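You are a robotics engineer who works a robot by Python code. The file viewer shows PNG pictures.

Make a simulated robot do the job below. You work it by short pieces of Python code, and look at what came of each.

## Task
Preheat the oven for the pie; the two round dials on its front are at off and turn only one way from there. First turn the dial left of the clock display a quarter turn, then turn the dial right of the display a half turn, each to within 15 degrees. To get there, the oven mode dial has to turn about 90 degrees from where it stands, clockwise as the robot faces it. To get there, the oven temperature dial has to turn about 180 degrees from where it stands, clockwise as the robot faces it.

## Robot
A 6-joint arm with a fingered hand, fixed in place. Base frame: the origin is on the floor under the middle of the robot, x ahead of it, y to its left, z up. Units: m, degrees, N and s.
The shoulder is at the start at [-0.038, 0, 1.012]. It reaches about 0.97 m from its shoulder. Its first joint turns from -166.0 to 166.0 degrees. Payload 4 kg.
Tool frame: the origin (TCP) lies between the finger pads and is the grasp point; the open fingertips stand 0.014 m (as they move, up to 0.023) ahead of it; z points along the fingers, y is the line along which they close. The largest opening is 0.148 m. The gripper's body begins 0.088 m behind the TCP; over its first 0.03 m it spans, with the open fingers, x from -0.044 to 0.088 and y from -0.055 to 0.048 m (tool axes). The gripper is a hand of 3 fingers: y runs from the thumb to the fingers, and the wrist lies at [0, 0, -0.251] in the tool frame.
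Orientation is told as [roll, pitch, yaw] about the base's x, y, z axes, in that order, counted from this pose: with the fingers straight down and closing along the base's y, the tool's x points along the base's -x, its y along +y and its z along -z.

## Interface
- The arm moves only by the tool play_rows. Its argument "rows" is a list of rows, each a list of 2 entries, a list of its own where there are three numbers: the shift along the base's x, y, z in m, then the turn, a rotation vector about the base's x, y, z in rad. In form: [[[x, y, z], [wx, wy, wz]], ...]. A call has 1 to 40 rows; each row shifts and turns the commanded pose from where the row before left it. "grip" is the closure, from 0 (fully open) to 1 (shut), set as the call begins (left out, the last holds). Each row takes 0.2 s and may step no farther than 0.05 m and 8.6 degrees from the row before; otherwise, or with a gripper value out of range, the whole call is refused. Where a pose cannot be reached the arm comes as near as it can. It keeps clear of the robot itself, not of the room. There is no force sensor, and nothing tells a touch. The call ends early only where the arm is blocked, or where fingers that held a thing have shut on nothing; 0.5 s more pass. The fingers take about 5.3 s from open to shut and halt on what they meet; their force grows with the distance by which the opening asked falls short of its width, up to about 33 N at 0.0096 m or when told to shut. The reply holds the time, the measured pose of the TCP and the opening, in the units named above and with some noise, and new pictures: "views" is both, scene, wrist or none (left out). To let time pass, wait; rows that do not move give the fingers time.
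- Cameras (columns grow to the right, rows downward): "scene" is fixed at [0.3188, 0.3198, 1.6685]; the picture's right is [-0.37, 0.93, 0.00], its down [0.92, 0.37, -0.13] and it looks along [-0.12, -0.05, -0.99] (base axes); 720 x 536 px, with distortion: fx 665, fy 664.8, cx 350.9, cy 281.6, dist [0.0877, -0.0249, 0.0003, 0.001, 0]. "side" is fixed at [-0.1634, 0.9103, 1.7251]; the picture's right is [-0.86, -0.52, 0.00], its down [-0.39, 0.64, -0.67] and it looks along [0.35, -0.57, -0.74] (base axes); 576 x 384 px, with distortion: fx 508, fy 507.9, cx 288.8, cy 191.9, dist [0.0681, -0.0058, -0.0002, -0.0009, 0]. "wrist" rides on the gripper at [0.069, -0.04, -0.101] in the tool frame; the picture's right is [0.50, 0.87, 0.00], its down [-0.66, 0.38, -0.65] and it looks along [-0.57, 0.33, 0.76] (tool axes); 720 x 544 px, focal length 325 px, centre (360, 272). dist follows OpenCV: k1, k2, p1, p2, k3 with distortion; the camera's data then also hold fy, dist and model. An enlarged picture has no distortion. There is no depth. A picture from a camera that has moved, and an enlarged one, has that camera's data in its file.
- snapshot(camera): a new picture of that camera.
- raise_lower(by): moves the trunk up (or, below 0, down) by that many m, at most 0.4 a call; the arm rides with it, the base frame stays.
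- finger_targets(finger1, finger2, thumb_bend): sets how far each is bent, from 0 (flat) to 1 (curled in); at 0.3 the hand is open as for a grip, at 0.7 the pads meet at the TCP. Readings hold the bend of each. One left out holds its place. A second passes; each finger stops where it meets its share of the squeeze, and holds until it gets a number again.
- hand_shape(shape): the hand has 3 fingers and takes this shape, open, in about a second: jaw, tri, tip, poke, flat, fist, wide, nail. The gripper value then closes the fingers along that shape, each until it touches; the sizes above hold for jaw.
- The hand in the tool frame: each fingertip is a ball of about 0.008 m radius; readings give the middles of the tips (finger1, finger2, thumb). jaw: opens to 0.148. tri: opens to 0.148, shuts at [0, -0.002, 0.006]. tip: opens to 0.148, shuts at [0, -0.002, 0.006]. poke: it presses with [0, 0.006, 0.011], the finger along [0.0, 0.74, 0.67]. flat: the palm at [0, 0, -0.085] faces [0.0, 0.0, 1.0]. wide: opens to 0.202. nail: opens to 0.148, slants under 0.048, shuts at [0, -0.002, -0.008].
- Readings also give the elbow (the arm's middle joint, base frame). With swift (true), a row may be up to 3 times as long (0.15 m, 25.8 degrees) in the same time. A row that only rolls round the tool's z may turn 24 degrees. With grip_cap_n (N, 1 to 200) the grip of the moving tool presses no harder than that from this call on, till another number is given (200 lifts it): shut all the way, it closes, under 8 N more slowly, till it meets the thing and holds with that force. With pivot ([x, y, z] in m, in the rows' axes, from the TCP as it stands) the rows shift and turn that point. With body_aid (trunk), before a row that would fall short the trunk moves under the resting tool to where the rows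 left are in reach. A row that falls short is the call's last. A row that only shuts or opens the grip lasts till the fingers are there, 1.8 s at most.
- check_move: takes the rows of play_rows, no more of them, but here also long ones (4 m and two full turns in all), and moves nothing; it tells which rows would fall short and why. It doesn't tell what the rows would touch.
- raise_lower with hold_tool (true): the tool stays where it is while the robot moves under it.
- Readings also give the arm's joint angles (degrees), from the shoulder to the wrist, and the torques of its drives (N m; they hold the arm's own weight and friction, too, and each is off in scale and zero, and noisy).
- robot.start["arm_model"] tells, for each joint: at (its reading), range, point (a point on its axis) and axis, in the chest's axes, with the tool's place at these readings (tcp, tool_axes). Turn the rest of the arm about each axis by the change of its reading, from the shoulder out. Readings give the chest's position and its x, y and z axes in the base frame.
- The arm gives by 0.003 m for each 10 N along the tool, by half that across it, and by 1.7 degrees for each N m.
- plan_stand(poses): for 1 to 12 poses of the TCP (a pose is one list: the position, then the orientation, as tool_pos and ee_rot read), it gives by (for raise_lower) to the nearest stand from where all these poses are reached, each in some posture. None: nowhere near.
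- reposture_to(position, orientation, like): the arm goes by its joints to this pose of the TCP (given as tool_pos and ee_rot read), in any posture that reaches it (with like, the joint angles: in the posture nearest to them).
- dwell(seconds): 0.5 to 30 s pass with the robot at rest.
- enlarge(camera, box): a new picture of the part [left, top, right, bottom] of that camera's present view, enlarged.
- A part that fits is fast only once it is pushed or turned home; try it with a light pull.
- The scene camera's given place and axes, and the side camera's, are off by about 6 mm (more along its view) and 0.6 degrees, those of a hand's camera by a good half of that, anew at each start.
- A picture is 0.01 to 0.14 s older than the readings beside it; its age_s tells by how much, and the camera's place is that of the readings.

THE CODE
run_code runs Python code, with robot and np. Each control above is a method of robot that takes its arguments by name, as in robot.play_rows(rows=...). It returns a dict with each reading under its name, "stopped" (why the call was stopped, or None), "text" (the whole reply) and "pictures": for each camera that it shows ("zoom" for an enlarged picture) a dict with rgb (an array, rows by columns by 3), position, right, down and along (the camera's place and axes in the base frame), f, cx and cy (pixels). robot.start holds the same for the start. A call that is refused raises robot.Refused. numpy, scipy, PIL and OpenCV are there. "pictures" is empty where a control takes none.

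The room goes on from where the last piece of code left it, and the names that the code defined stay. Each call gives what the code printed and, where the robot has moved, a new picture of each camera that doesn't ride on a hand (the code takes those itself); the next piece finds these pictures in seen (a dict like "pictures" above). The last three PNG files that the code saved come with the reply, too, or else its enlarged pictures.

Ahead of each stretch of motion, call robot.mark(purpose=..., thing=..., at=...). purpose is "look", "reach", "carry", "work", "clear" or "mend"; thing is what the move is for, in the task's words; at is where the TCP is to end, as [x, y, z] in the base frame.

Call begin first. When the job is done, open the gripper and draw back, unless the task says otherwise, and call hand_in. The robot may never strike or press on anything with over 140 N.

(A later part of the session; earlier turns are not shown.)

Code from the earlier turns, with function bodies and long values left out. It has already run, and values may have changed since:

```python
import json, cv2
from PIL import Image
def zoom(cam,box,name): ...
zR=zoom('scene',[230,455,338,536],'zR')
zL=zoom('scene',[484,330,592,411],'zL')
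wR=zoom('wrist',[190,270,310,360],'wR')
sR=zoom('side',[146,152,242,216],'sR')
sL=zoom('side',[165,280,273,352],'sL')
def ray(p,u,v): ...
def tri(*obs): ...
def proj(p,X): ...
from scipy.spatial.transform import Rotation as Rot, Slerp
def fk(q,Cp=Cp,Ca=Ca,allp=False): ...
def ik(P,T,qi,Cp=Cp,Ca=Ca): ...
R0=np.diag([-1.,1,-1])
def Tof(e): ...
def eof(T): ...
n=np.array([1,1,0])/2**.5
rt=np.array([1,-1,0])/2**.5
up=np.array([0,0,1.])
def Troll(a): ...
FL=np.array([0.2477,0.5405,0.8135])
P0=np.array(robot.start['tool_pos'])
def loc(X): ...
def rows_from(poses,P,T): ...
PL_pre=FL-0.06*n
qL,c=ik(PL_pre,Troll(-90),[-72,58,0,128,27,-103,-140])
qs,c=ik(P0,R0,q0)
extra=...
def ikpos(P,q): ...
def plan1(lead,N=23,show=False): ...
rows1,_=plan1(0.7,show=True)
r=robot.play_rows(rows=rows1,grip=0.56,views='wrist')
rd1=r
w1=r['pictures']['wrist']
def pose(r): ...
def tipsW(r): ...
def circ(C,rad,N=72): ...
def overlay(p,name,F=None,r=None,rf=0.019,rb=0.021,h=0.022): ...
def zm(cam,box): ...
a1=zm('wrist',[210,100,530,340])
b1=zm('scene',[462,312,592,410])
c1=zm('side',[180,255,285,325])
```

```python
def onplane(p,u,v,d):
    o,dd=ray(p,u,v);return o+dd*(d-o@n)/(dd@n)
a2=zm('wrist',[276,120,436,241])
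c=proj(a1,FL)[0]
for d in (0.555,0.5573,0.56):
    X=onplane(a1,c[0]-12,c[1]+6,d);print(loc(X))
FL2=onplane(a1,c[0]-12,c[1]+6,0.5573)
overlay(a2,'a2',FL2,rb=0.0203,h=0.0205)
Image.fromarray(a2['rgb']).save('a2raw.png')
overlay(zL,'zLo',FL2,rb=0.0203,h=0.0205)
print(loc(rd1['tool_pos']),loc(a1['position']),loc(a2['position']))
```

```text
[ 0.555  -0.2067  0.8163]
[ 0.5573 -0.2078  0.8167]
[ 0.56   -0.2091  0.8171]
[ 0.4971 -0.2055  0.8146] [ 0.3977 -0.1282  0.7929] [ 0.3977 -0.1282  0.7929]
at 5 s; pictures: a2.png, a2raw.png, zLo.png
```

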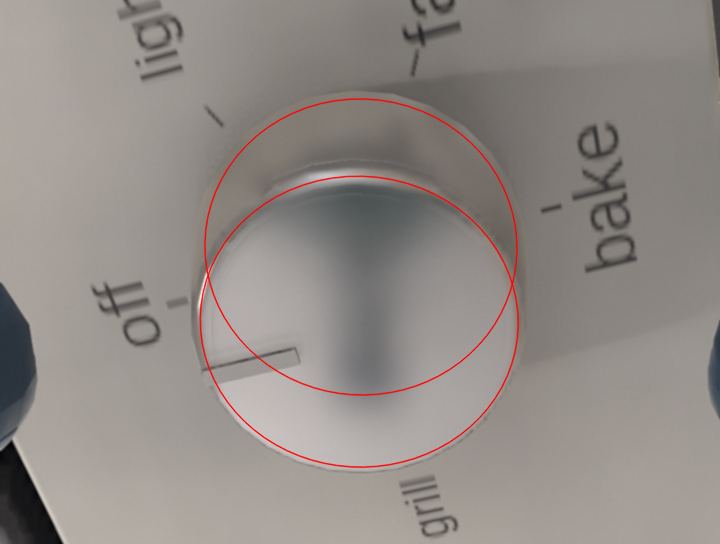

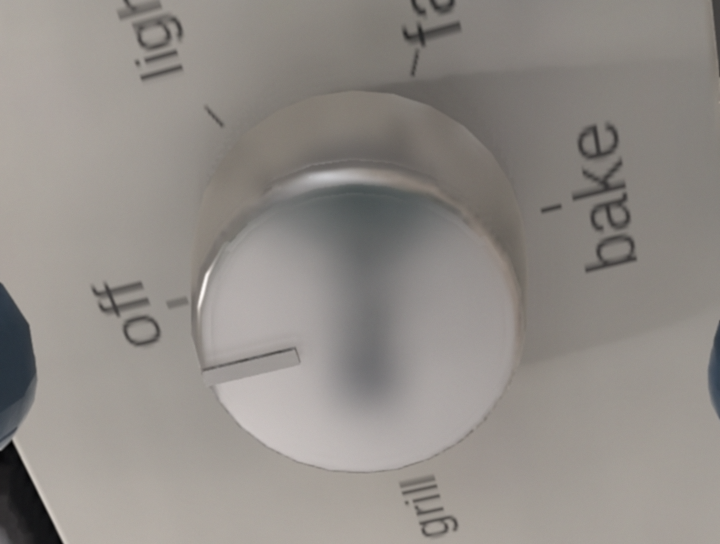

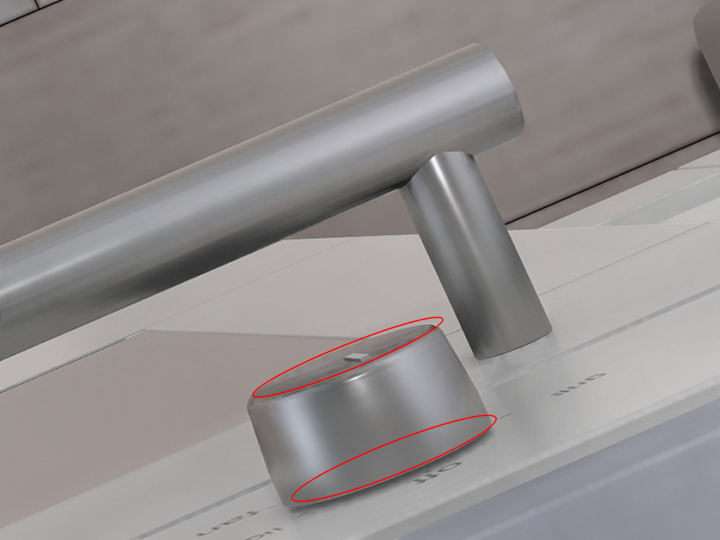

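```python
print(loc(fk(rd1['joint angles'])[0]))
def ease(N,k=0.65):
    u=np.arange(N+1)/N;return np.diff((1-k)*u+k*(3*u*u-2*u**3))
d=0.0582*n-0.002*rt+0.002*up
rows=[[(d*w).tolist(),[0,0,0]] for w in ease(6,0.8)]
robot.mark(purpose='reach',thing='oven mode dial (left of the clock display)',at=(np.array(rd1['tool_pos'])+d).tolist())
r=robot.play_rows(rows=rows);rd2=r
print(r['text']);print(loc(r['tool_pos']),loc(fk(r['joint angles'])[0]))
a3=zm('wrist',[210,130,530,370]);b3=zm('scene',[484,345,592,426]);c3=zm('side',[175,265,271,329])
overlay(a3,'a3',FL2,r,rf=0.0195);overlay(b3,'b3');overlay(c3,'c3')
```

```text
[ 0.4982 -0.2053  0.8136]
clock: 6.7
tool_pos: [0.2454, 0.54, 0.8158]
ee_rot: [-90.2, -44.9, 135.2]
grip_width: 0.0647
shape: jaw
bend: [0.53, 0.53, 0.53]
fingertips: [[0.0353, 0.0204, 0.0062], [-0.0352, 0.0201, 0.006], [-0.0001, -0.0399, 0.0058]]
joint angles: [-68.4, 57.3, 0.0, 120.0, 22.5, -95.4, -144.0]
joint torques: [-2.6, -19.59, -0.08, -1.74, -0.18, -0.94, -0.01]
elbow: [0.1137, 0.3093, 1.1546]
joints allow a turn about the tool's z of: [310.0, -20.0]
trunk travel left (down, up): [-0.162, 0.155]
chest position: [-0.0667, 0.0006, 1.0187]
chest axes: [[0.9814, 0.0, -0.1918], [0.0, 1.0, 0.0], [0.1918, 0.0, 0.9814]]
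[ 0.5554 -0.2083  0.8158] [ 0.5571 -0.208   0.816 ]
at 7 s; pictures: scene, side, a3.png, b3.png, c3.png
```

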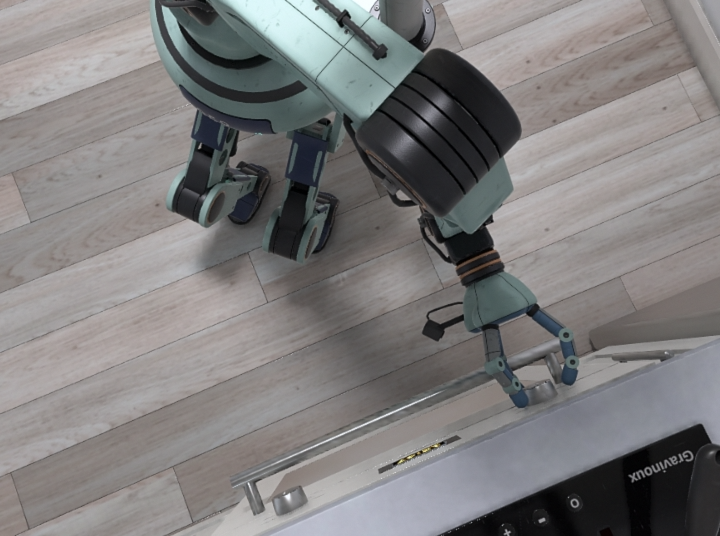

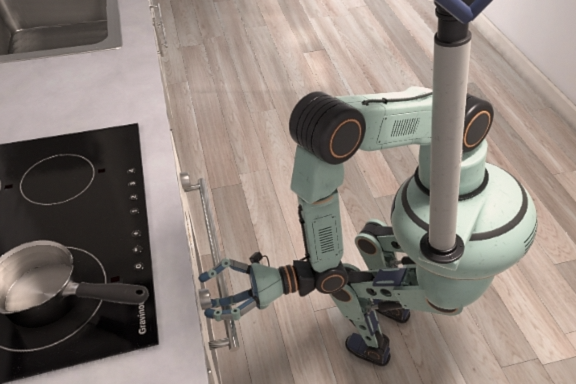

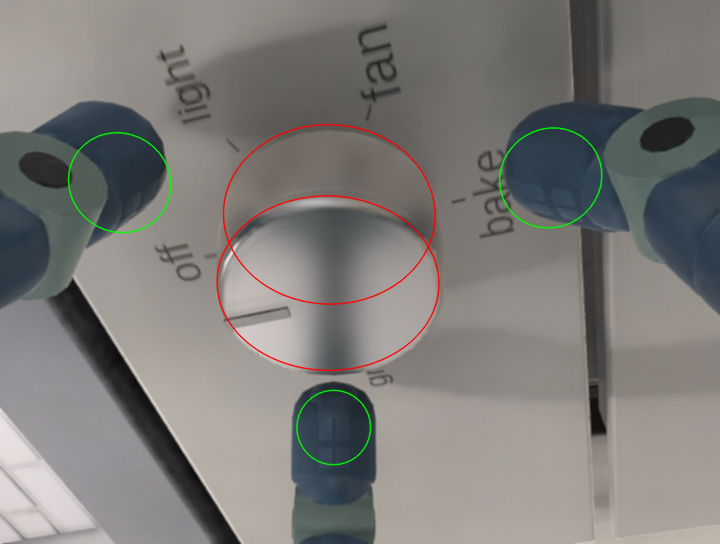

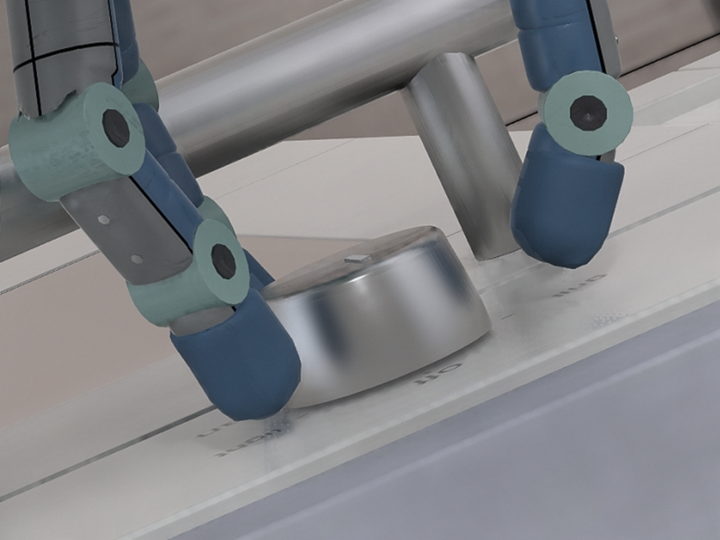

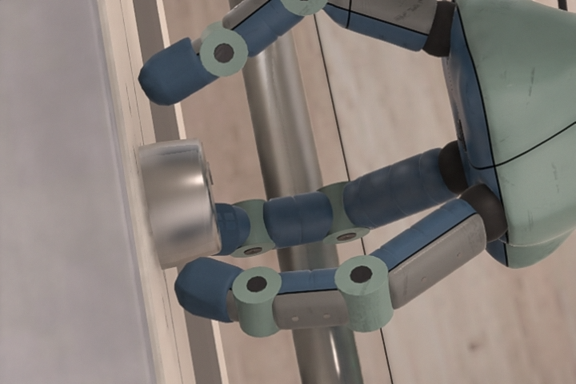

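```python
d=0.0015*n+0.0005*up
r=robot.play_rows(rows=[[d.tolist(),[0,0,0]],[[0,0,0],[0,0,0]]],grip=1.0,grip_cap_n=25);rd3=r
print(r['text']);print(loc(r['tool_pos']),loc(fk(r['joint angles'])[0]))
a4=zm('wrist',[210,130,530,370]);c4=zm('side',[175,265,271,329])
overlay(a4,'a4',FL2,r,rf=0.0195);overlay(c4,'c4')
```

```text
clock: 7.5
tool_pos: [0.2477, 0.5411, 0.8143]
ee_rot: [-90.2, -44.9, 135.2]
grip_width: 0.0458
shape: jaw
bend: [0.57, 0.57, 0.58]
fingertips: [[0.0278, 0.0158, 0.0055], [-0.0265, 0.0162, 0.0058], [0.0002, -0.03, 0.0062]]
joint angles: [-68.3, 57.3, 0.0, 119.9, 22.4, -95.3, -144.0]
joint torques: [-2.96, -19.47, -0.1, -1.79, -0.07, -1.06, 0.01]
elbow: [0.1137, 0.3093, 1.1546]
joints allow a turn about the tool's z of: [310.0, -20.0]
trunk travel left (down, up): [-0.162, 0.155]
chest position: [-0.0667, 0.0006, 1.0187]
chest axes: [[0.9814, 0.0, -0.1919], [0.0, 1.0, 0.0], [0.1919, 0.0, 0.9814]]
[ 0.5578 -0.2075  0.8143] [ 0.5579 -0.2076  0.8159]
at 8 s; pictures: scene, side, a4.png, c4.png
```

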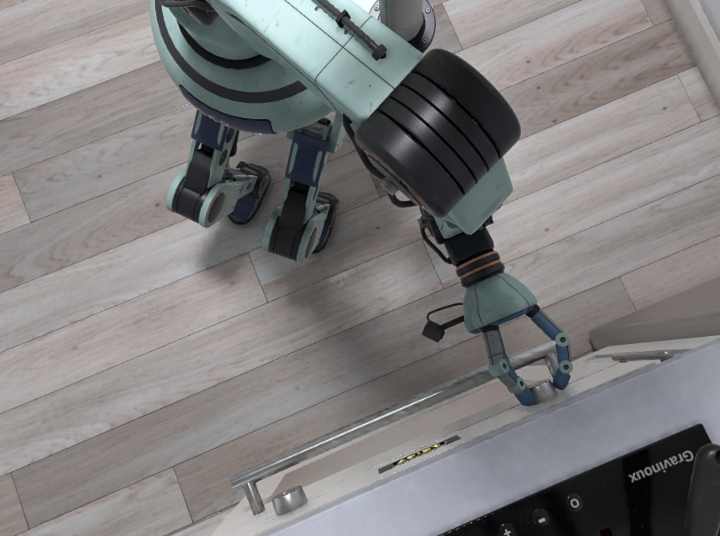

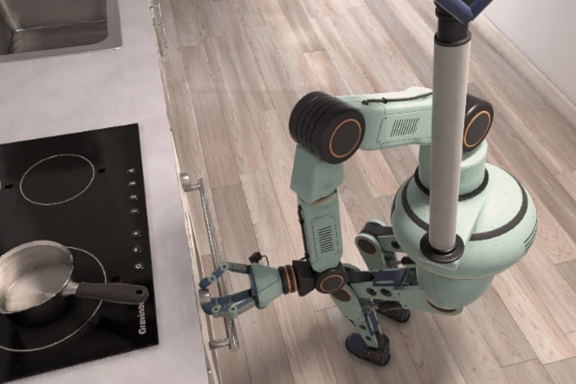

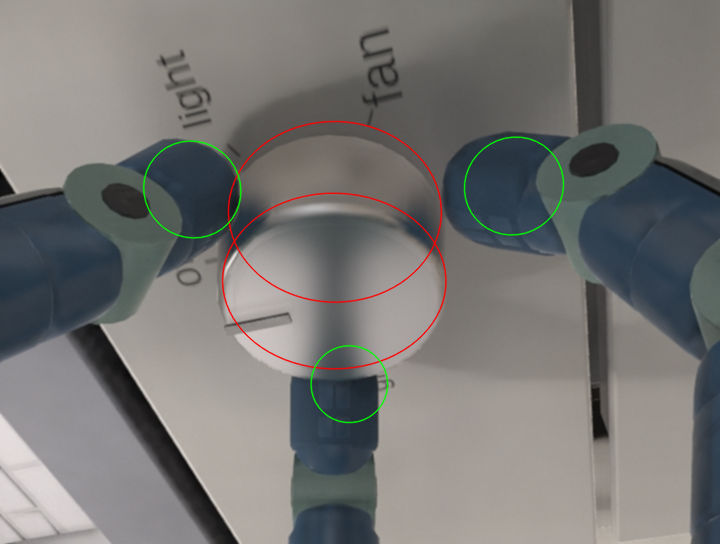

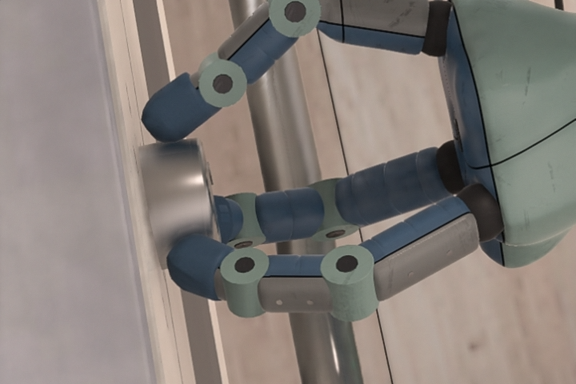

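```python
a5=zm('wrist',[210,130,530,370]);b5=zm('scene',[484,345,592,426])
overlay(a5,'a5');overlay(b5,'b5')
def ang(p,inner,outer,d=0.5565):
    v=onplane(p,*outer,d)-onplane(p,*inner,d);return round(float(np.degrees(np.arctan2(v@rt,v@up))),1)
print(ang(a2,(297,348),(201,370)),ang(a4,(289,312),(223,325)))
```

```text
0.8 0.5
at 8 s; pictures: a5.png, b5.png
```

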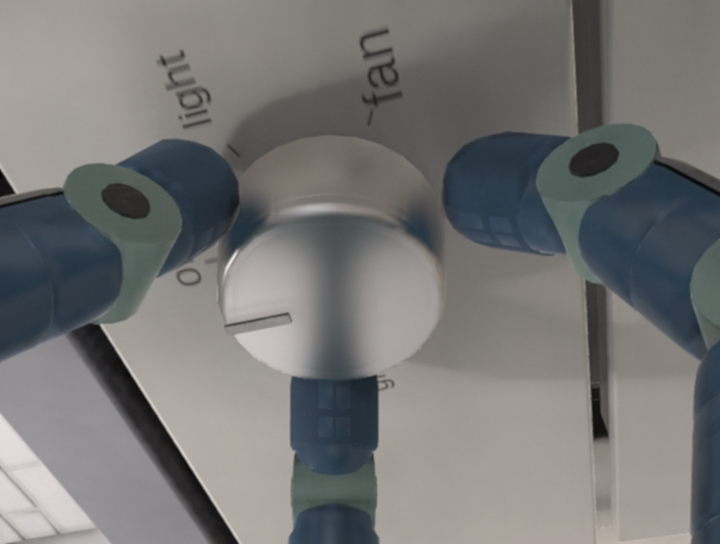

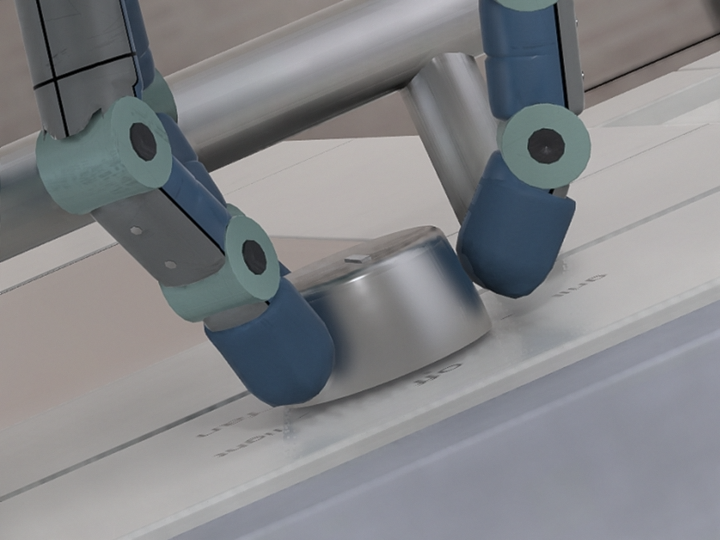

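```python
robot.mark(purpose='work',thing='oven mode dial (left of the clock display)',at=[0.2475,0.541,0.816])
rows=[[[0,0,0],(n*np.radians(90)*w).tolist()] for w in ease(14,0.6)]
print(max(np.degrees(np.linalg.norm(x[1])) for x in rows))
r=robot.play_rows(rows=rows);rd4=r
print(r['text']);print(loc(r['tool_pos']),loc(fk(r['joint angles'])[0]))
a6=zm('wrist',[210,130,530,370]);b6=zm('scene',[484,345,592,426])
overlay(a6,'a6');overlay(b6,'b6')
```

```text
8.317784256559769
clock: 10.8
tool_pos: [0.2467, 0.5417, 0.8147]
ee_rot: [89.9, -45.0, -44.8]
grip_width: 0.0347
shape: jaw
bend: [0.62, 0.61, 0.61]
fingertips: [[0.0206, 0.0119, 0.0055], [-0.0223, 0.0134, 0.0049], [-0.0001, -0.0237, 0.0062]]
joint angles: [-68.5, 57.2, 0.0, 119.8, 22.8, -94.9, -54.0]
joint torques: [-2.11, -21.8, -0.05, -2.08, 0.51, -2.11, -0.01]
elbow: [0.1157, 0.3128, 1.1566]
joints allow a turn about the tool's z of: [220.0, -110.0]
trunk travel left (down, up): [-0.162, 0.155]
chest position: [-0.0667, 0.0009, 1.0187]
chest axes: [[0.9814, -0.0001, -0.1918], [0.0, 1.0, -0.0003], [0.1918, 0.0003, 0.9814]]
[ 0.5575 -0.2086  0.8147] [ 0.5583 -0.2083  0.8158]
at 11 s; pictures: scene, side, a6.png, b6.png
```

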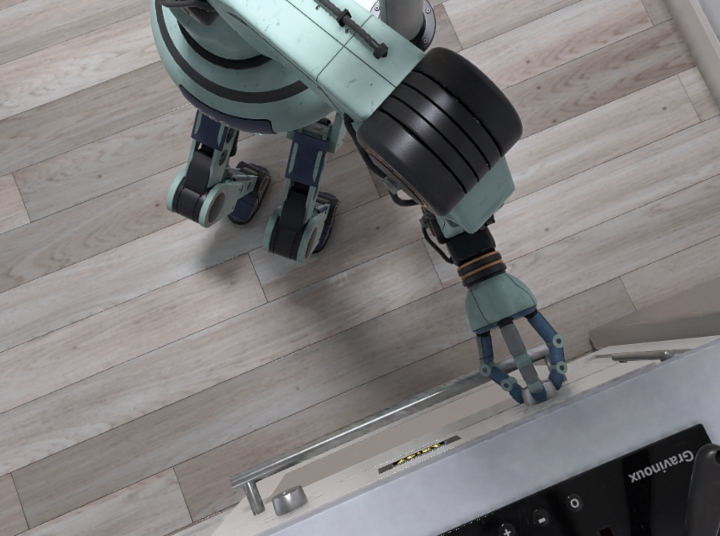

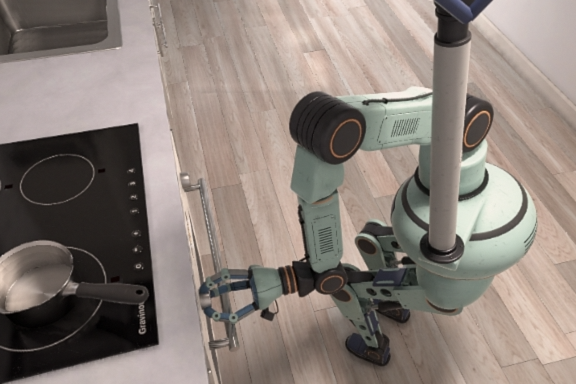

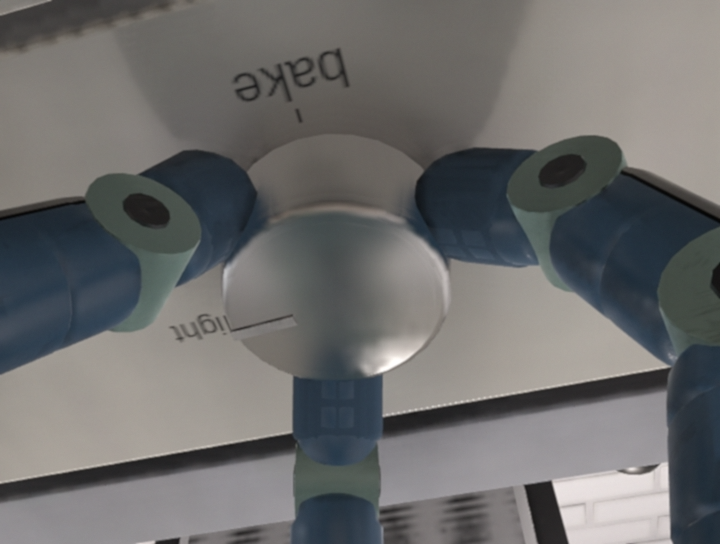

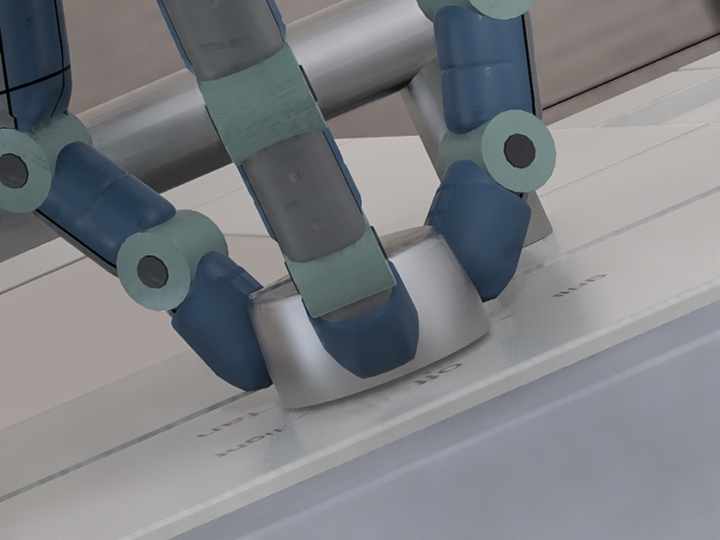

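```python
print(ang(a6,(294,316),(230,331)))
def rectify(p,F,name,half=0.04,S=600):
    g=(np.arange(S)-S/2)/(S/2)*half
    U,V=np.meshgrid(g,g);X=F+U.reshape(-1,1)*rt-V.reshape(-1,1)*up
    m=proj(p,X).reshape(S,S,2).astype(np.float32)
    Image.fromarray(cv2.remap(p['rgb'],m[...,0],m[...,1],cv2.INTER_LINEAR)).save(name+'.png')
rectify(a6,FL2,'r6')
# right dial: same height and plane, offset as seen by the scene camera
def onz(p,u,v,z):
    o,dd=ray(p,u,v);return o+dd*(z-o[2])/dd[2]
for z in (0.813,0.816):
    print(loc(onz(zL,344,364,z)),loc(onz(zR,376,250,z)),loc(onz(sL,240,95,z)),loc(onz(sR,258,164,z)),loc(onz(wR,340,250,z)))
```

```text
88.2
[ 0.5588 -0.2076  0.813 ] [0.557  0.1309 0.813 ] [ 0.5562 -0.2067  0.813 ] [0.5609 0.1329 0.813 ] [0.557  0.1353 0.813 ]
[ 0.5585 -0.2069  0.816 ] [0.5567 0.1305 0.816 ] [ 0.5561 -0.2085  0.816 ] [0.5608 0.1299 0.816 ] [0.5542 0.133  0.816 ]
at 11 s; pictures: r6.png
```

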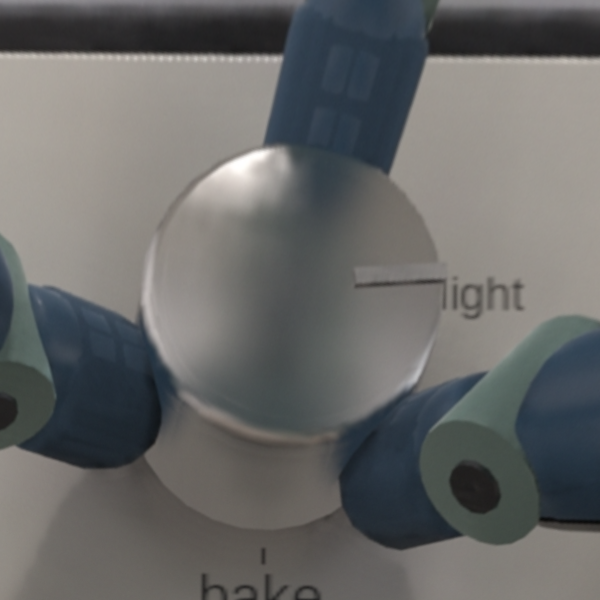

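```python
robot.mark(purpose='clear',thing='oven mode dial (left of the clock display)',at=[0.2475,0.541,0.816])
r=robot.play_rows(rows=[[[0,0,0],[0,0,0]]],grip=0.56);rd5=r
print(r['text']);print(loc(r['tool_pos']),loc(fk(r['joint angles'])[0]))
a7=zm('wrist',[210,130,530,370]);rectify(a7,FL2,'r7',half=0.05)
w7=robot.snapshot(camera='wrist')['pictures']['wrist'];overlay(w7,'w7')
# plan the transfer: back off, glide right, end 3.5 cm short of the grasp
from scipy.interpolate import BSpline
cp=np.array([[0,0],[-0.03,0],[-0.055,0.0],[-0.055,0.10],[-0.055,0.24],[-0.055,0.339],[-0.036,0.339]])
k=3;kn=np.r_[[0]*k,np.linspace(0,1,len(cp)-k+1),[1]*k];sp=BSpline(kn,cp,k)
tt=np.linspace(0,1,1000);pp=sp(tt);L=np.r_[0,np.cumsum(np.linalg.norm(np.diff(pp,axis=0),axis=1))]
ss=np.r_[0,np.cumsum(ease(16,0.8))]*L[-1];wp=sp(np.interp(ss,L,tt));print(wp)
rowsT=[[(a*n+b*rt).tolist(),[0,0,0]] for a,b in np.diff(wp,axis=0)]
print(robot.check_move(rows=rowsT+[[(0.036*n).tolist(),[0,0,0]],[[0,0,0],(n*np.pi/2).tolist()],[[0,0,0],(n*np.pi*0.6).tolist()]])['text'])
```

```text
clock: 12.0
tool_pos: [0.2468, 0.5403, 0.817]
ee_rot: [89.9, -45.2, -45.0]
grip_width: 0.0658
shape: jaw
bend: [0.52, 0.53, 0.52]
fingertips: [[0.0349, 0.0206, 0.0063], [-0.0347, 0.0198, 0.0063], [0.0001, -0.0409, 0.0061]]
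joint angles: [-68.5, 57.0, 0.0, 120.0, 22.7, -95.0, -54.2]
joint torques: [-2.82, -19.15, -0.18, -1.82, -0.14, -1.05, 0.0]
elbow: [0.1139, 0.3095, 1.1556]
joints allow a turn about the tool's z of: [220.0, -110.0]
trunk travel left (down, up): [-0.162, 0.155]
chest position: [-0.0667, 0.0006, 1.0187]
chest axes: [[0.9814, 0.0, -0.1918], [0.0, 1.0, 0.0], [0.1918, 0.0, 0.9814]]
[ 0.5566 -0.2075  0.817 ] [ 0.558  -0.2083  0.8175]
[[ 0.      0.    ]
 [-0.0083  0.    ]
 [-0.0229  0.0005]
 [-0.0418  0.0062]
 [-0.0517  0.0281]
 [-0.0544  0.0561]
 [-0.055   0.087 ]
 [-0.055   0.1197]
 [-0.055   0.1533]
 [-0.055   0.1869]
 [-0.055   0.2196]
 [-0.055   0.2504]
 [-0.0547  0.2786]
 [-0.0532  0.3031]
 [-0.0498  0.3228]
 [-0.0434  0.3358]
 [-0.036   0.339 ]]
every row is in reach
fingertips at the last pose, as now bent (base frame): [[0.52, 0.277, 0.813], [0.475, 0.321, 0.783], [0.478, 0.318, 0.853]]
at 12 s; pictures: scene, side, r7.png, w7.png
```

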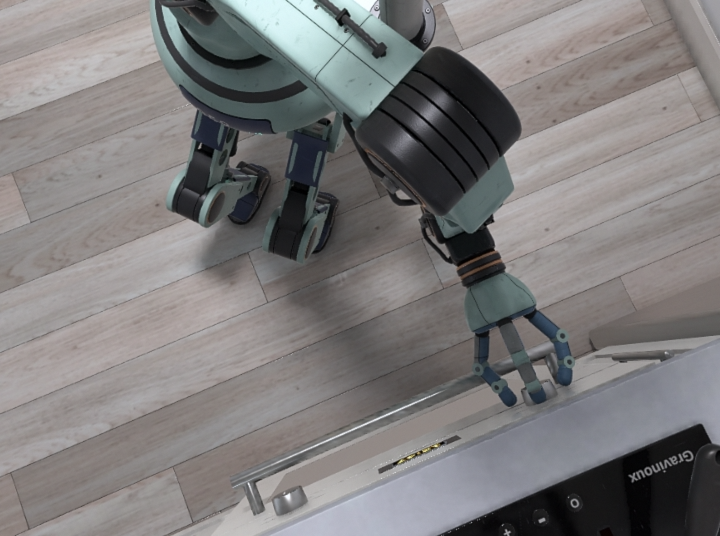

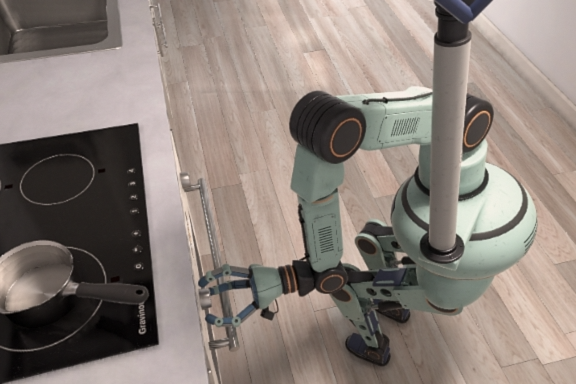

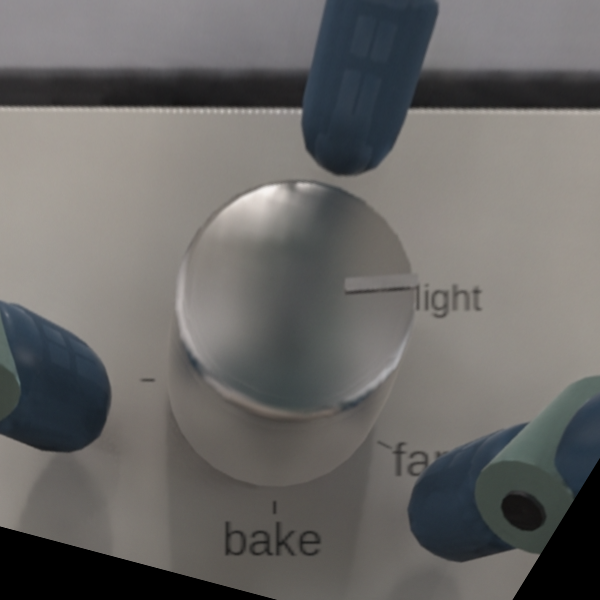

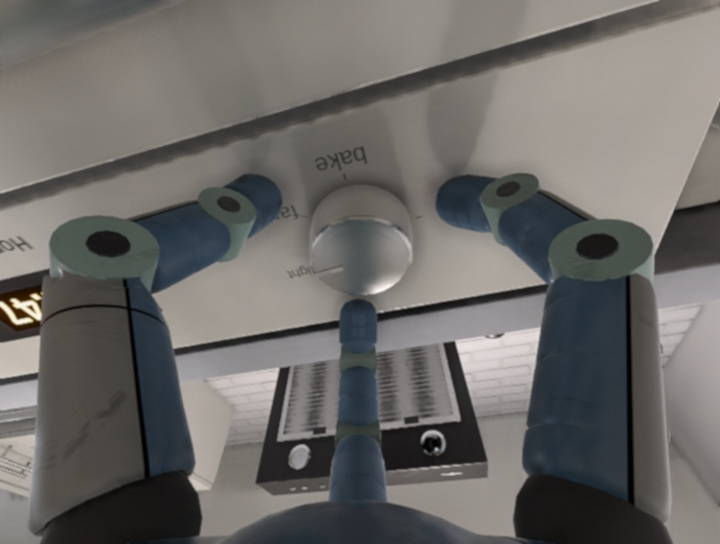

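```python
FR2=FL2+0.339*rt
robot.mark(purpose='reach',thing='oven temperature dial (right of the clock display)',at=FR2.tolist())
r=robot.play_rows(rows=rowsT);rd6=r
print(r['text']);print(loc(r['tool_pos']),loc(fk(r['joint angles'])[0]))
a8=zm('wrist',[210,100,530,340]);b8=zm('scene',[220,438,350,536]);c8=zm('side',[160,145,265,215])
overlay(a8,'a8',FR2,r,rf=0.0195,h=0.021);overlay(b8,'b8',FR2,r,rf=0.0195,h=0.021);overlay(c8,'c8',FR2,r,rf=0.0195,h=0.021)
print(loc(FR2),loc(a8['position']))
```

```text
clock: 15.7
tool_pos: [0.4608, 0.2758, 0.816]
ee_rot: [90.0, -45.2, -45.0]
grip_width: 0.0658
shape: jaw
bend: [0.52, 0.53, 0.52]
fingertips: [[0.0349, 0.0206, 0.0063], [-0.0347, 0.0198, 0.0063], [0.0001, -0.0409, 0.0061]]
joint angles: [-15.6, 49.9, 0.0, 127.1, -29.9, -95.2, -51.5]
joint torques: [-0.67, -19.0, -0.17, -1.07, -0.03, -0.96, 0.07]
elbow: [0.2991, 0.0812, 1.1642]
joints allow a turn about the tool's z of: [220.0, -120.0]
trunk travel left (down, up): [-0.162, 0.155]
chest position: [-0.0667, 0.0006, 1.0187]
chest axes: [[0.9814, 0.0, -0.1918], [0.0, 1.0, 0.0], [0.1918, 0.0, 0.9814]]
[0.5209 0.1308 0.816 ] [0.522  0.1303 0.8166]
[0.5573 0.1312 0.8167] [0.4197 0.11   0.7379]
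at 16 s; pictures: scene, side, a8.png, b8.png, c8.png
```

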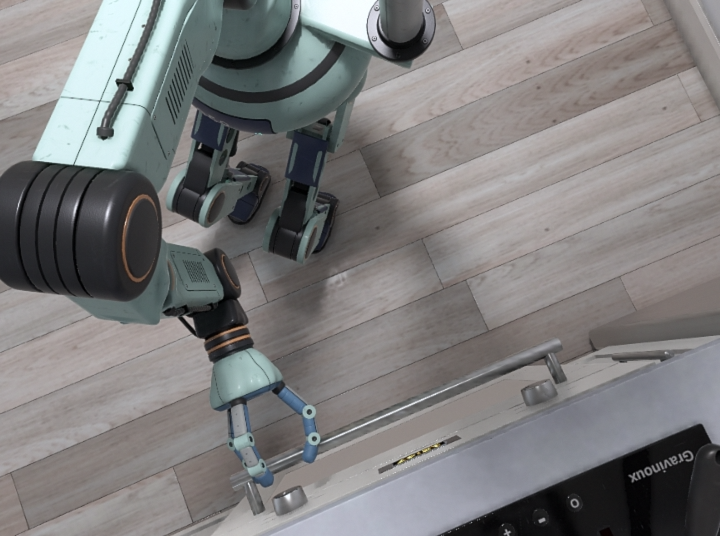

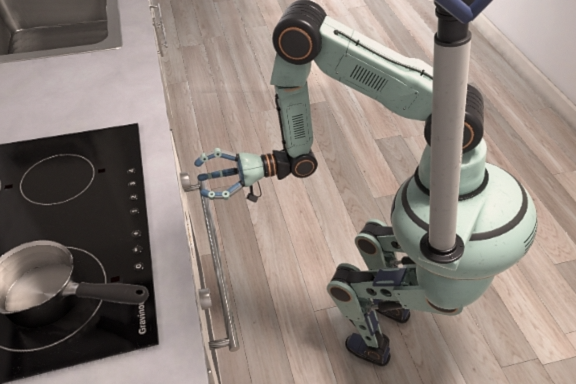

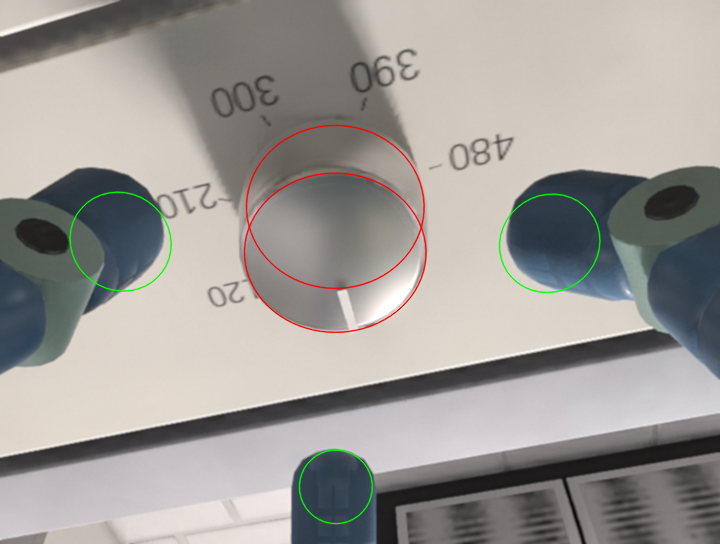

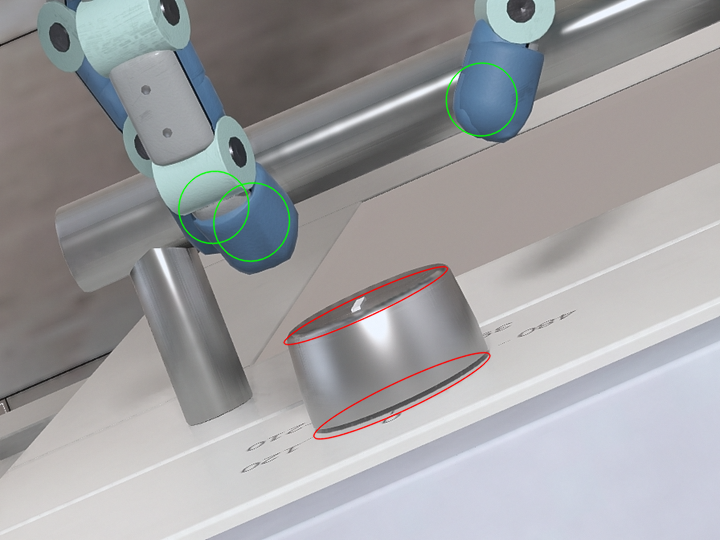

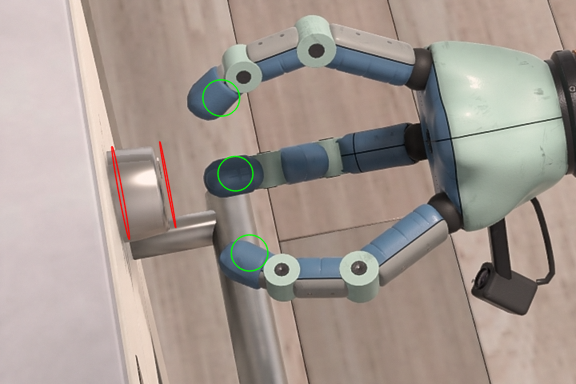

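```python
print(ang(a8,(341,290),(353,329)))
d=0.0355*n+0.0007*rt
r=robot.play_rows(rows=[[(d*w).tolist(),[0,0,0]] for w in ease(4,0.8)],grip=0.62)
print(r['stopped'],loc(r['tool_pos']),r['joint torques'])
if r['stopped'] is None:
    r=robot.play_rows(rows=[[[0,0,0],[0,0,0]]],grip=1.0);rd7=r
print(r['text']);print(loc(r['tool_pos']),loc(fk(r['joint angles'])[0]))
a9=zm('wrist',[210,130,530,370]);c9=zm('side',[160,145,265,215])
overlay(a9,'a9');overlay(c9,'c9')
```

```text
0.1
None [0.5547 0.1299 0.8142] [-0.79, -19.96, -0.21, -1.38, 0.0, -0.97, 0.05]
clock: 18.1
tool_pos: [0.4869, 0.3008, 0.8159]
ee_rot: [90.0, -45.1, -44.9]
grip_width: 0.0337
shape: jaw
bend: [0.61, 0.61, 0.61]
fingertips: [[0.0212, 0.0131, 0.0062], [-0.0224, 0.0129, 0.0063], [-0.0001, -0.0244, 0.0058]]
joint angles: [-18.0, 50.2, 0.0, 121.7, -27.3, -90.5, -49.3]
joint torques: [-0.65, -20.02, -0.16, -1.95, -0.03, -1.28, 0.05]
elbow: [0.2919, 0.0987, 1.1613]
joints allow a turn about the tool's z of: [220.0, -120.0]
trunk travel left (down, up): [-0.162, 0.155]
chest position: [-0.0666, 0.0007, 1.0187]
chest axes: [[0.9814, 0.0, -0.1919], [0.0, 1.0, -0.0001], [0.1919, 0.0001, 0.9814]]
[0.557  0.1316 0.8159] [0.5575 0.1317 0.8158]
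at 18 s; pictures: scene, side, a9.png, c9.png
```

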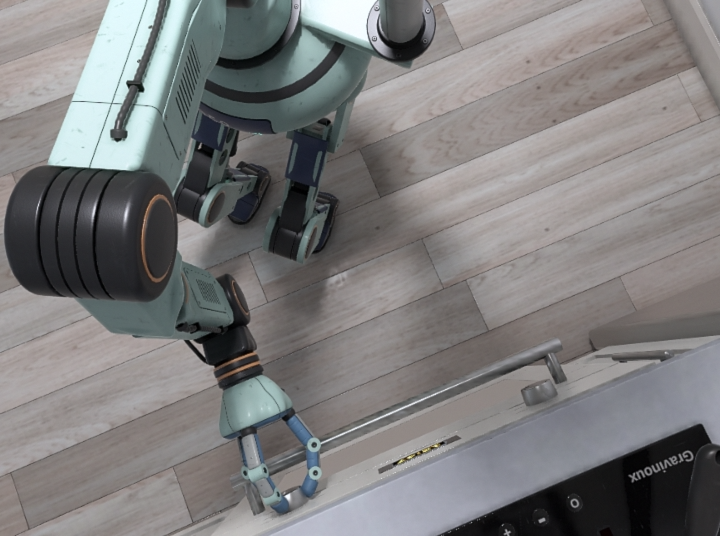

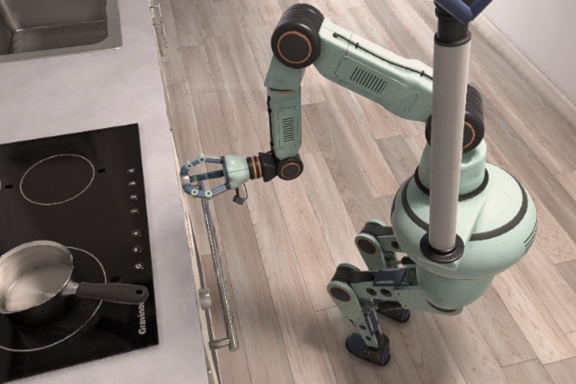

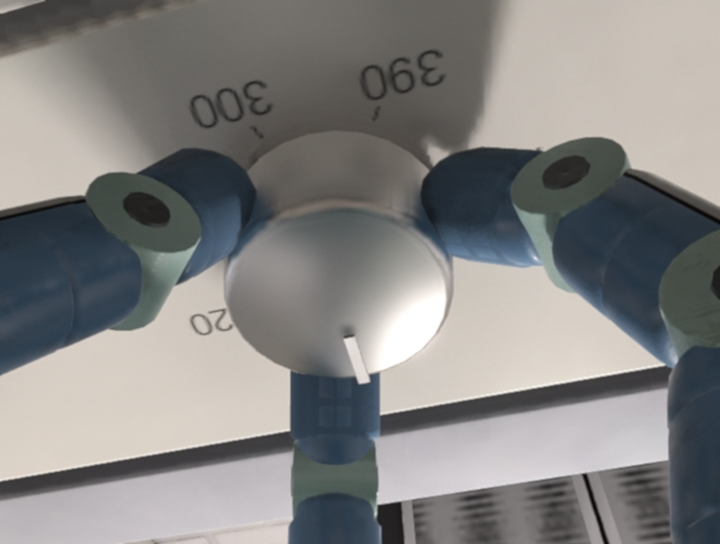

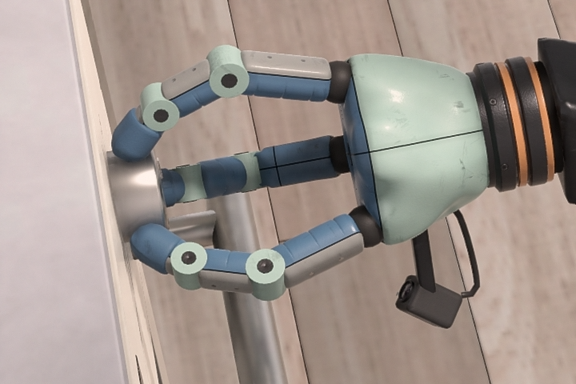

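```python
robot.mark(purpose='work',thing='oven temperature dial (right of the clock display)',at=rd7['tool_pos'])
w=np.r_[0.3,0.65,0.9,np.ones(18),0.9,0.65,0.3];w/=w.sum()
rows=[[[0,0,0],(n*np.radians(181)*x).tolist()] for x in w]
print(max(np.degrees(np.linalg.norm(x[1])) for x in rows))
r=robot.play_rows(rows=rows);rd8=r
print(r['text']);print(loc(r['tool_pos']),loc(fk(r['joint angles'])[0]))
a10=zm('wrist',[210,130,530,370]);overlay(a10,'a10');rectify(a10,FR2,'r10',half=0.05)
```

```text
8.341013824884794
clock: 23.3
tool_pos: [0.4861, 0.3006, 0.8168]
ee_rot: [-90.1, 43.7, 135.1]
grip_width: 0.0339
shape: jaw
bend: [0.61, 0.61, 0.61]
fingertips: [[0.0211, 0.0115, 0.0057], [-0.022, 0.0121, 0.0052], [-0.0001, -0.0244, 0.0058]]
joint angles: [-18.0, 50.0, 0.0, 121.7, -27.4, -90.5, 132.3]
joint torques: [1.69, -18.63, -0.13, -1.63, 0.8, -0.47, 0.07]
elbow: [0.2945, 0.0962, 1.1639]
joints allow a turn about the tool's z of: [40.0, -300.0]
trunk travel left (down, up): [-0.162, 0.155]
chest position: [-0.0669, 0.0007, 1.0187]
chest axes: [[0.9815, 0.0, -0.1916], [0.0, 1.0, -0.0001], [0.1916, 0.0001, 0.9815]]
[0.5563 0.1312 0.8168] [0.5581 0.1316 0.8179]
at 23 s; pictures: scene, side, a10.png, r10.png
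```

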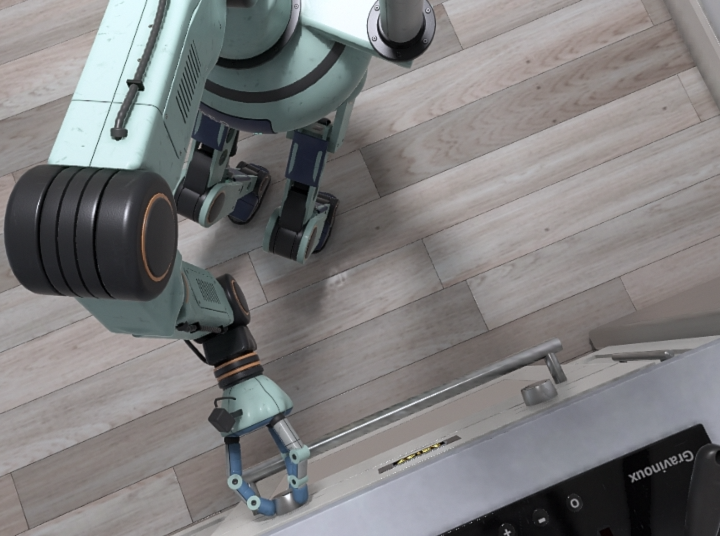

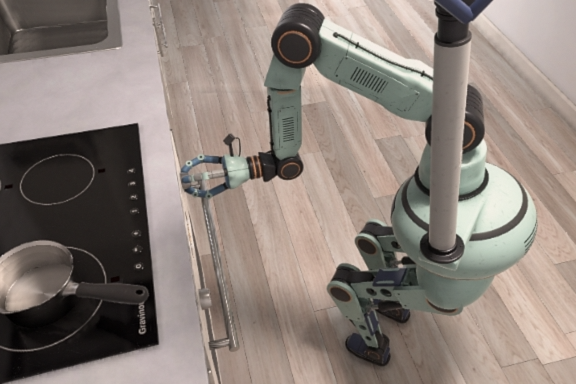

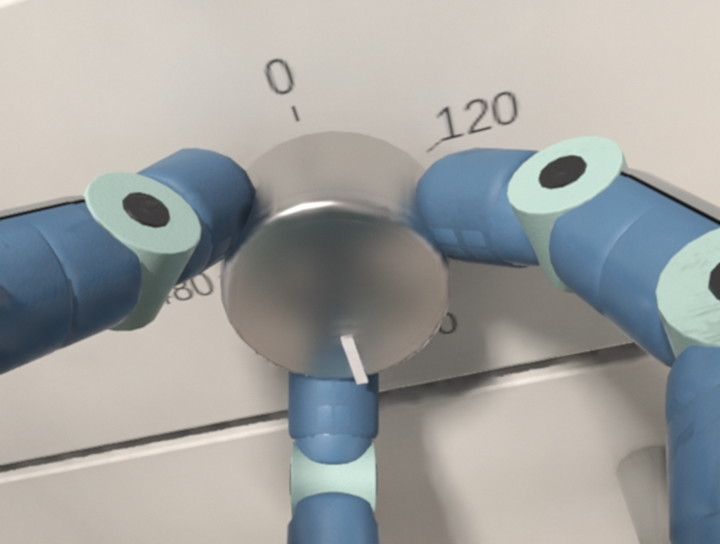

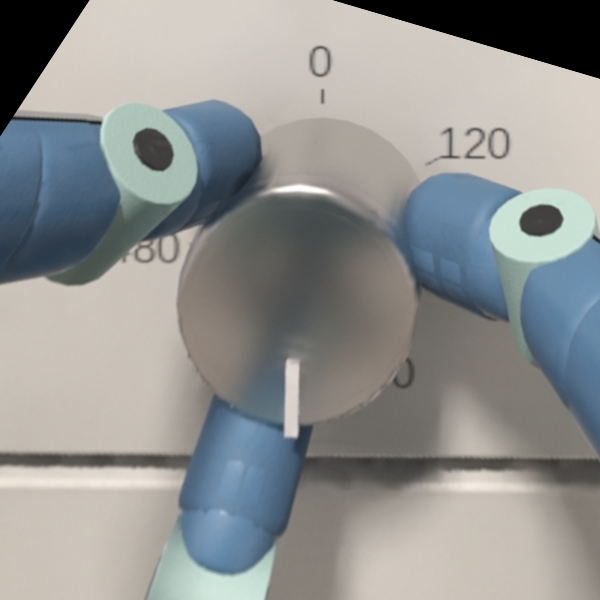

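```python
print(ang(a10,(347,337),(363,381)))
d=-0.11*n+0.015*up
ws=ease(8,0.8);s=np.r_[0,np.cumsum(ws)]
rows=[[(-0.11*n*a+0.015*up*b).tolist(),[0,0,0]] for a,b in zip(ws,np.diff(s**2))]
t=robot.check_move(rows=rows)['text'];print(t)
if t.startswith('every row'):
    robot.mark(purpose='clear',thing='oven temperature dial (right of the clock display)',at=(np.array(rd8['tool_pos'])+d).tolist())
    r=robot.play_rows(rows=[[[0,0,0],[0,0,0]]],grip=0.58);print(r['grip_width'])
    if r['grip_width']>0.052:
        r=robot.play_rows(rows=rows,grip=0.3);rd9=r
        print(r['text'])
        a11=zm('wrist',[260,80,460,230]);rectify(a11,FR2,'r11',half=0.05)
        e1=zm('scene',[484,345,592,426]);overlay(e1,'e1')
        w11=robot.snapshot(camera='wrist')['pictures']['wrist'];overlay(w11,'w11')
```

```text
-179.1
every row is in reach
fingertips at the last pose, as now bent (base frame): [[0.43, 0.21, 0.837], [0.407, 0.231, 0.807], [0.401, 0.238, 0.849]]
0.0622
clock: 26.4
tool_pos: [0.4081, 0.222, 0.8331]
ee_rot: [-89.8, 44.0, 135.1]
grip_width: 0.1001
shape: jaw
bend: [0.42, 0.42, 0.43]
fingertips: [[0.0508, 0.0289, 0.0061], [-0.0505, 0.0298, 0.0068], [0.0008, -0.0594, 0.0062]]
joint angles: [-8.6, 47.8, 0.0, 138.7, -37.6, -102.9, 124.3]
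joint torques: [0.03, -16.51, -0.02, -0.11, -0.26, -1.02, 0.01]
elbow: [0.2985, 0.0442, 1.1742]
joints allow a turn about the tool's z of: [40.0, -290.0]
trunk travel left (down, up): [-0.162, 0.155]
chest position: [-0.0667, 0.0006, 1.0187]
chest axes: [[0.9814, 0.0, -0.1918], [0.0, 1.0, 0.0], [0.1918, 0.0, 0.9814]]
at 26 s; pictures: scene, side, r11.png, e1.png, w11.png
```

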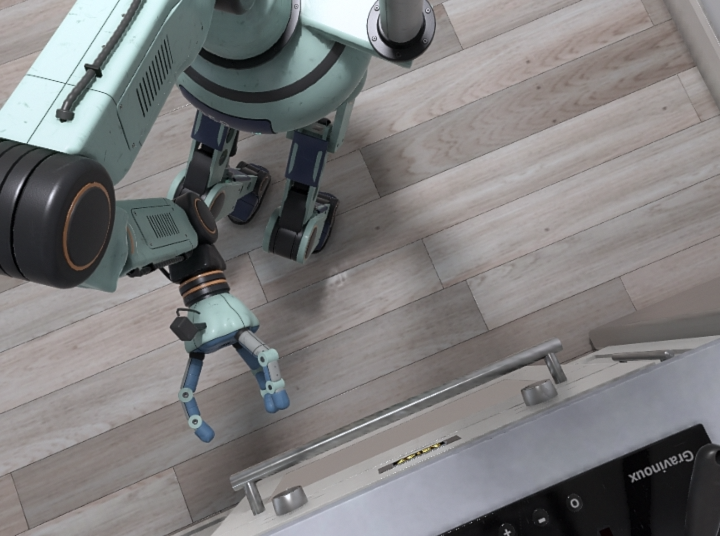

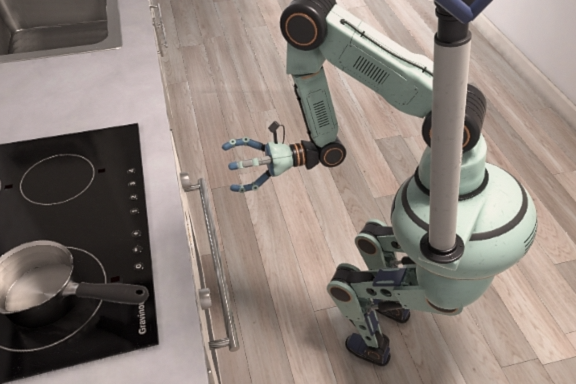

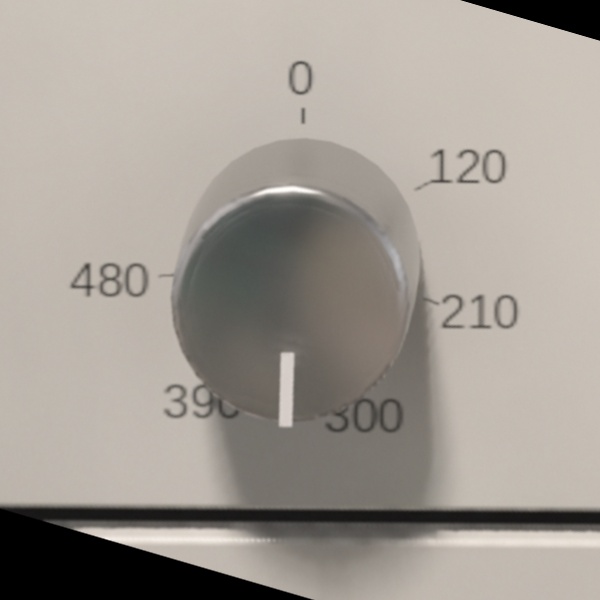

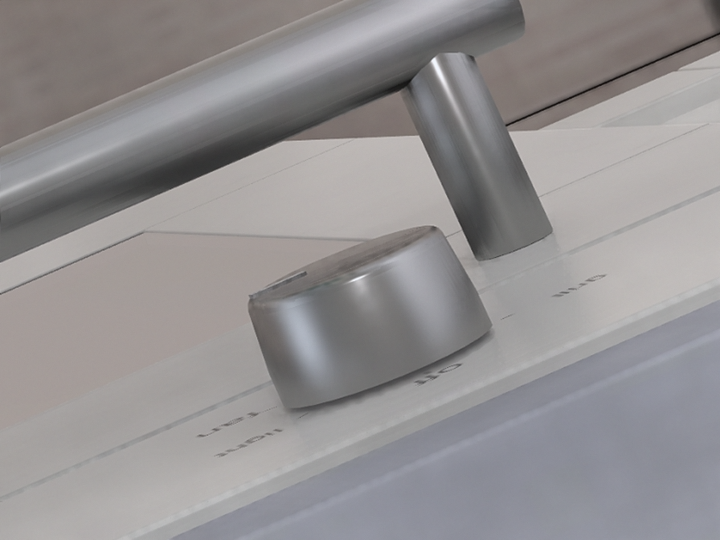

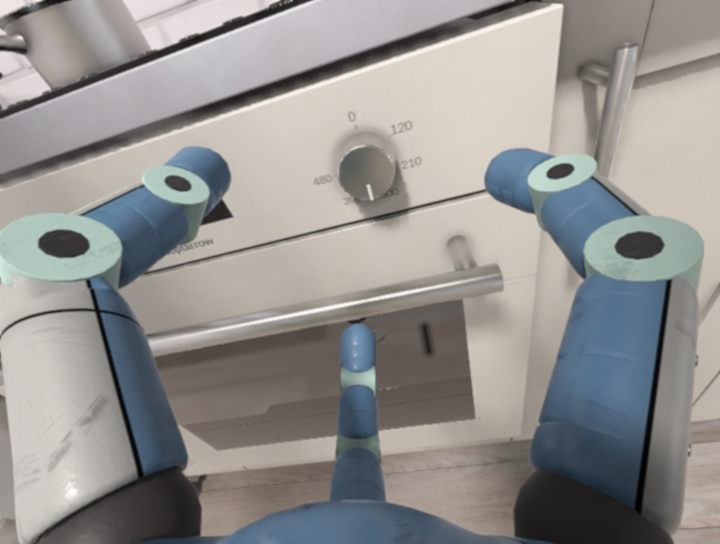

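Request:
hand_in()

```text
Handed in.
```

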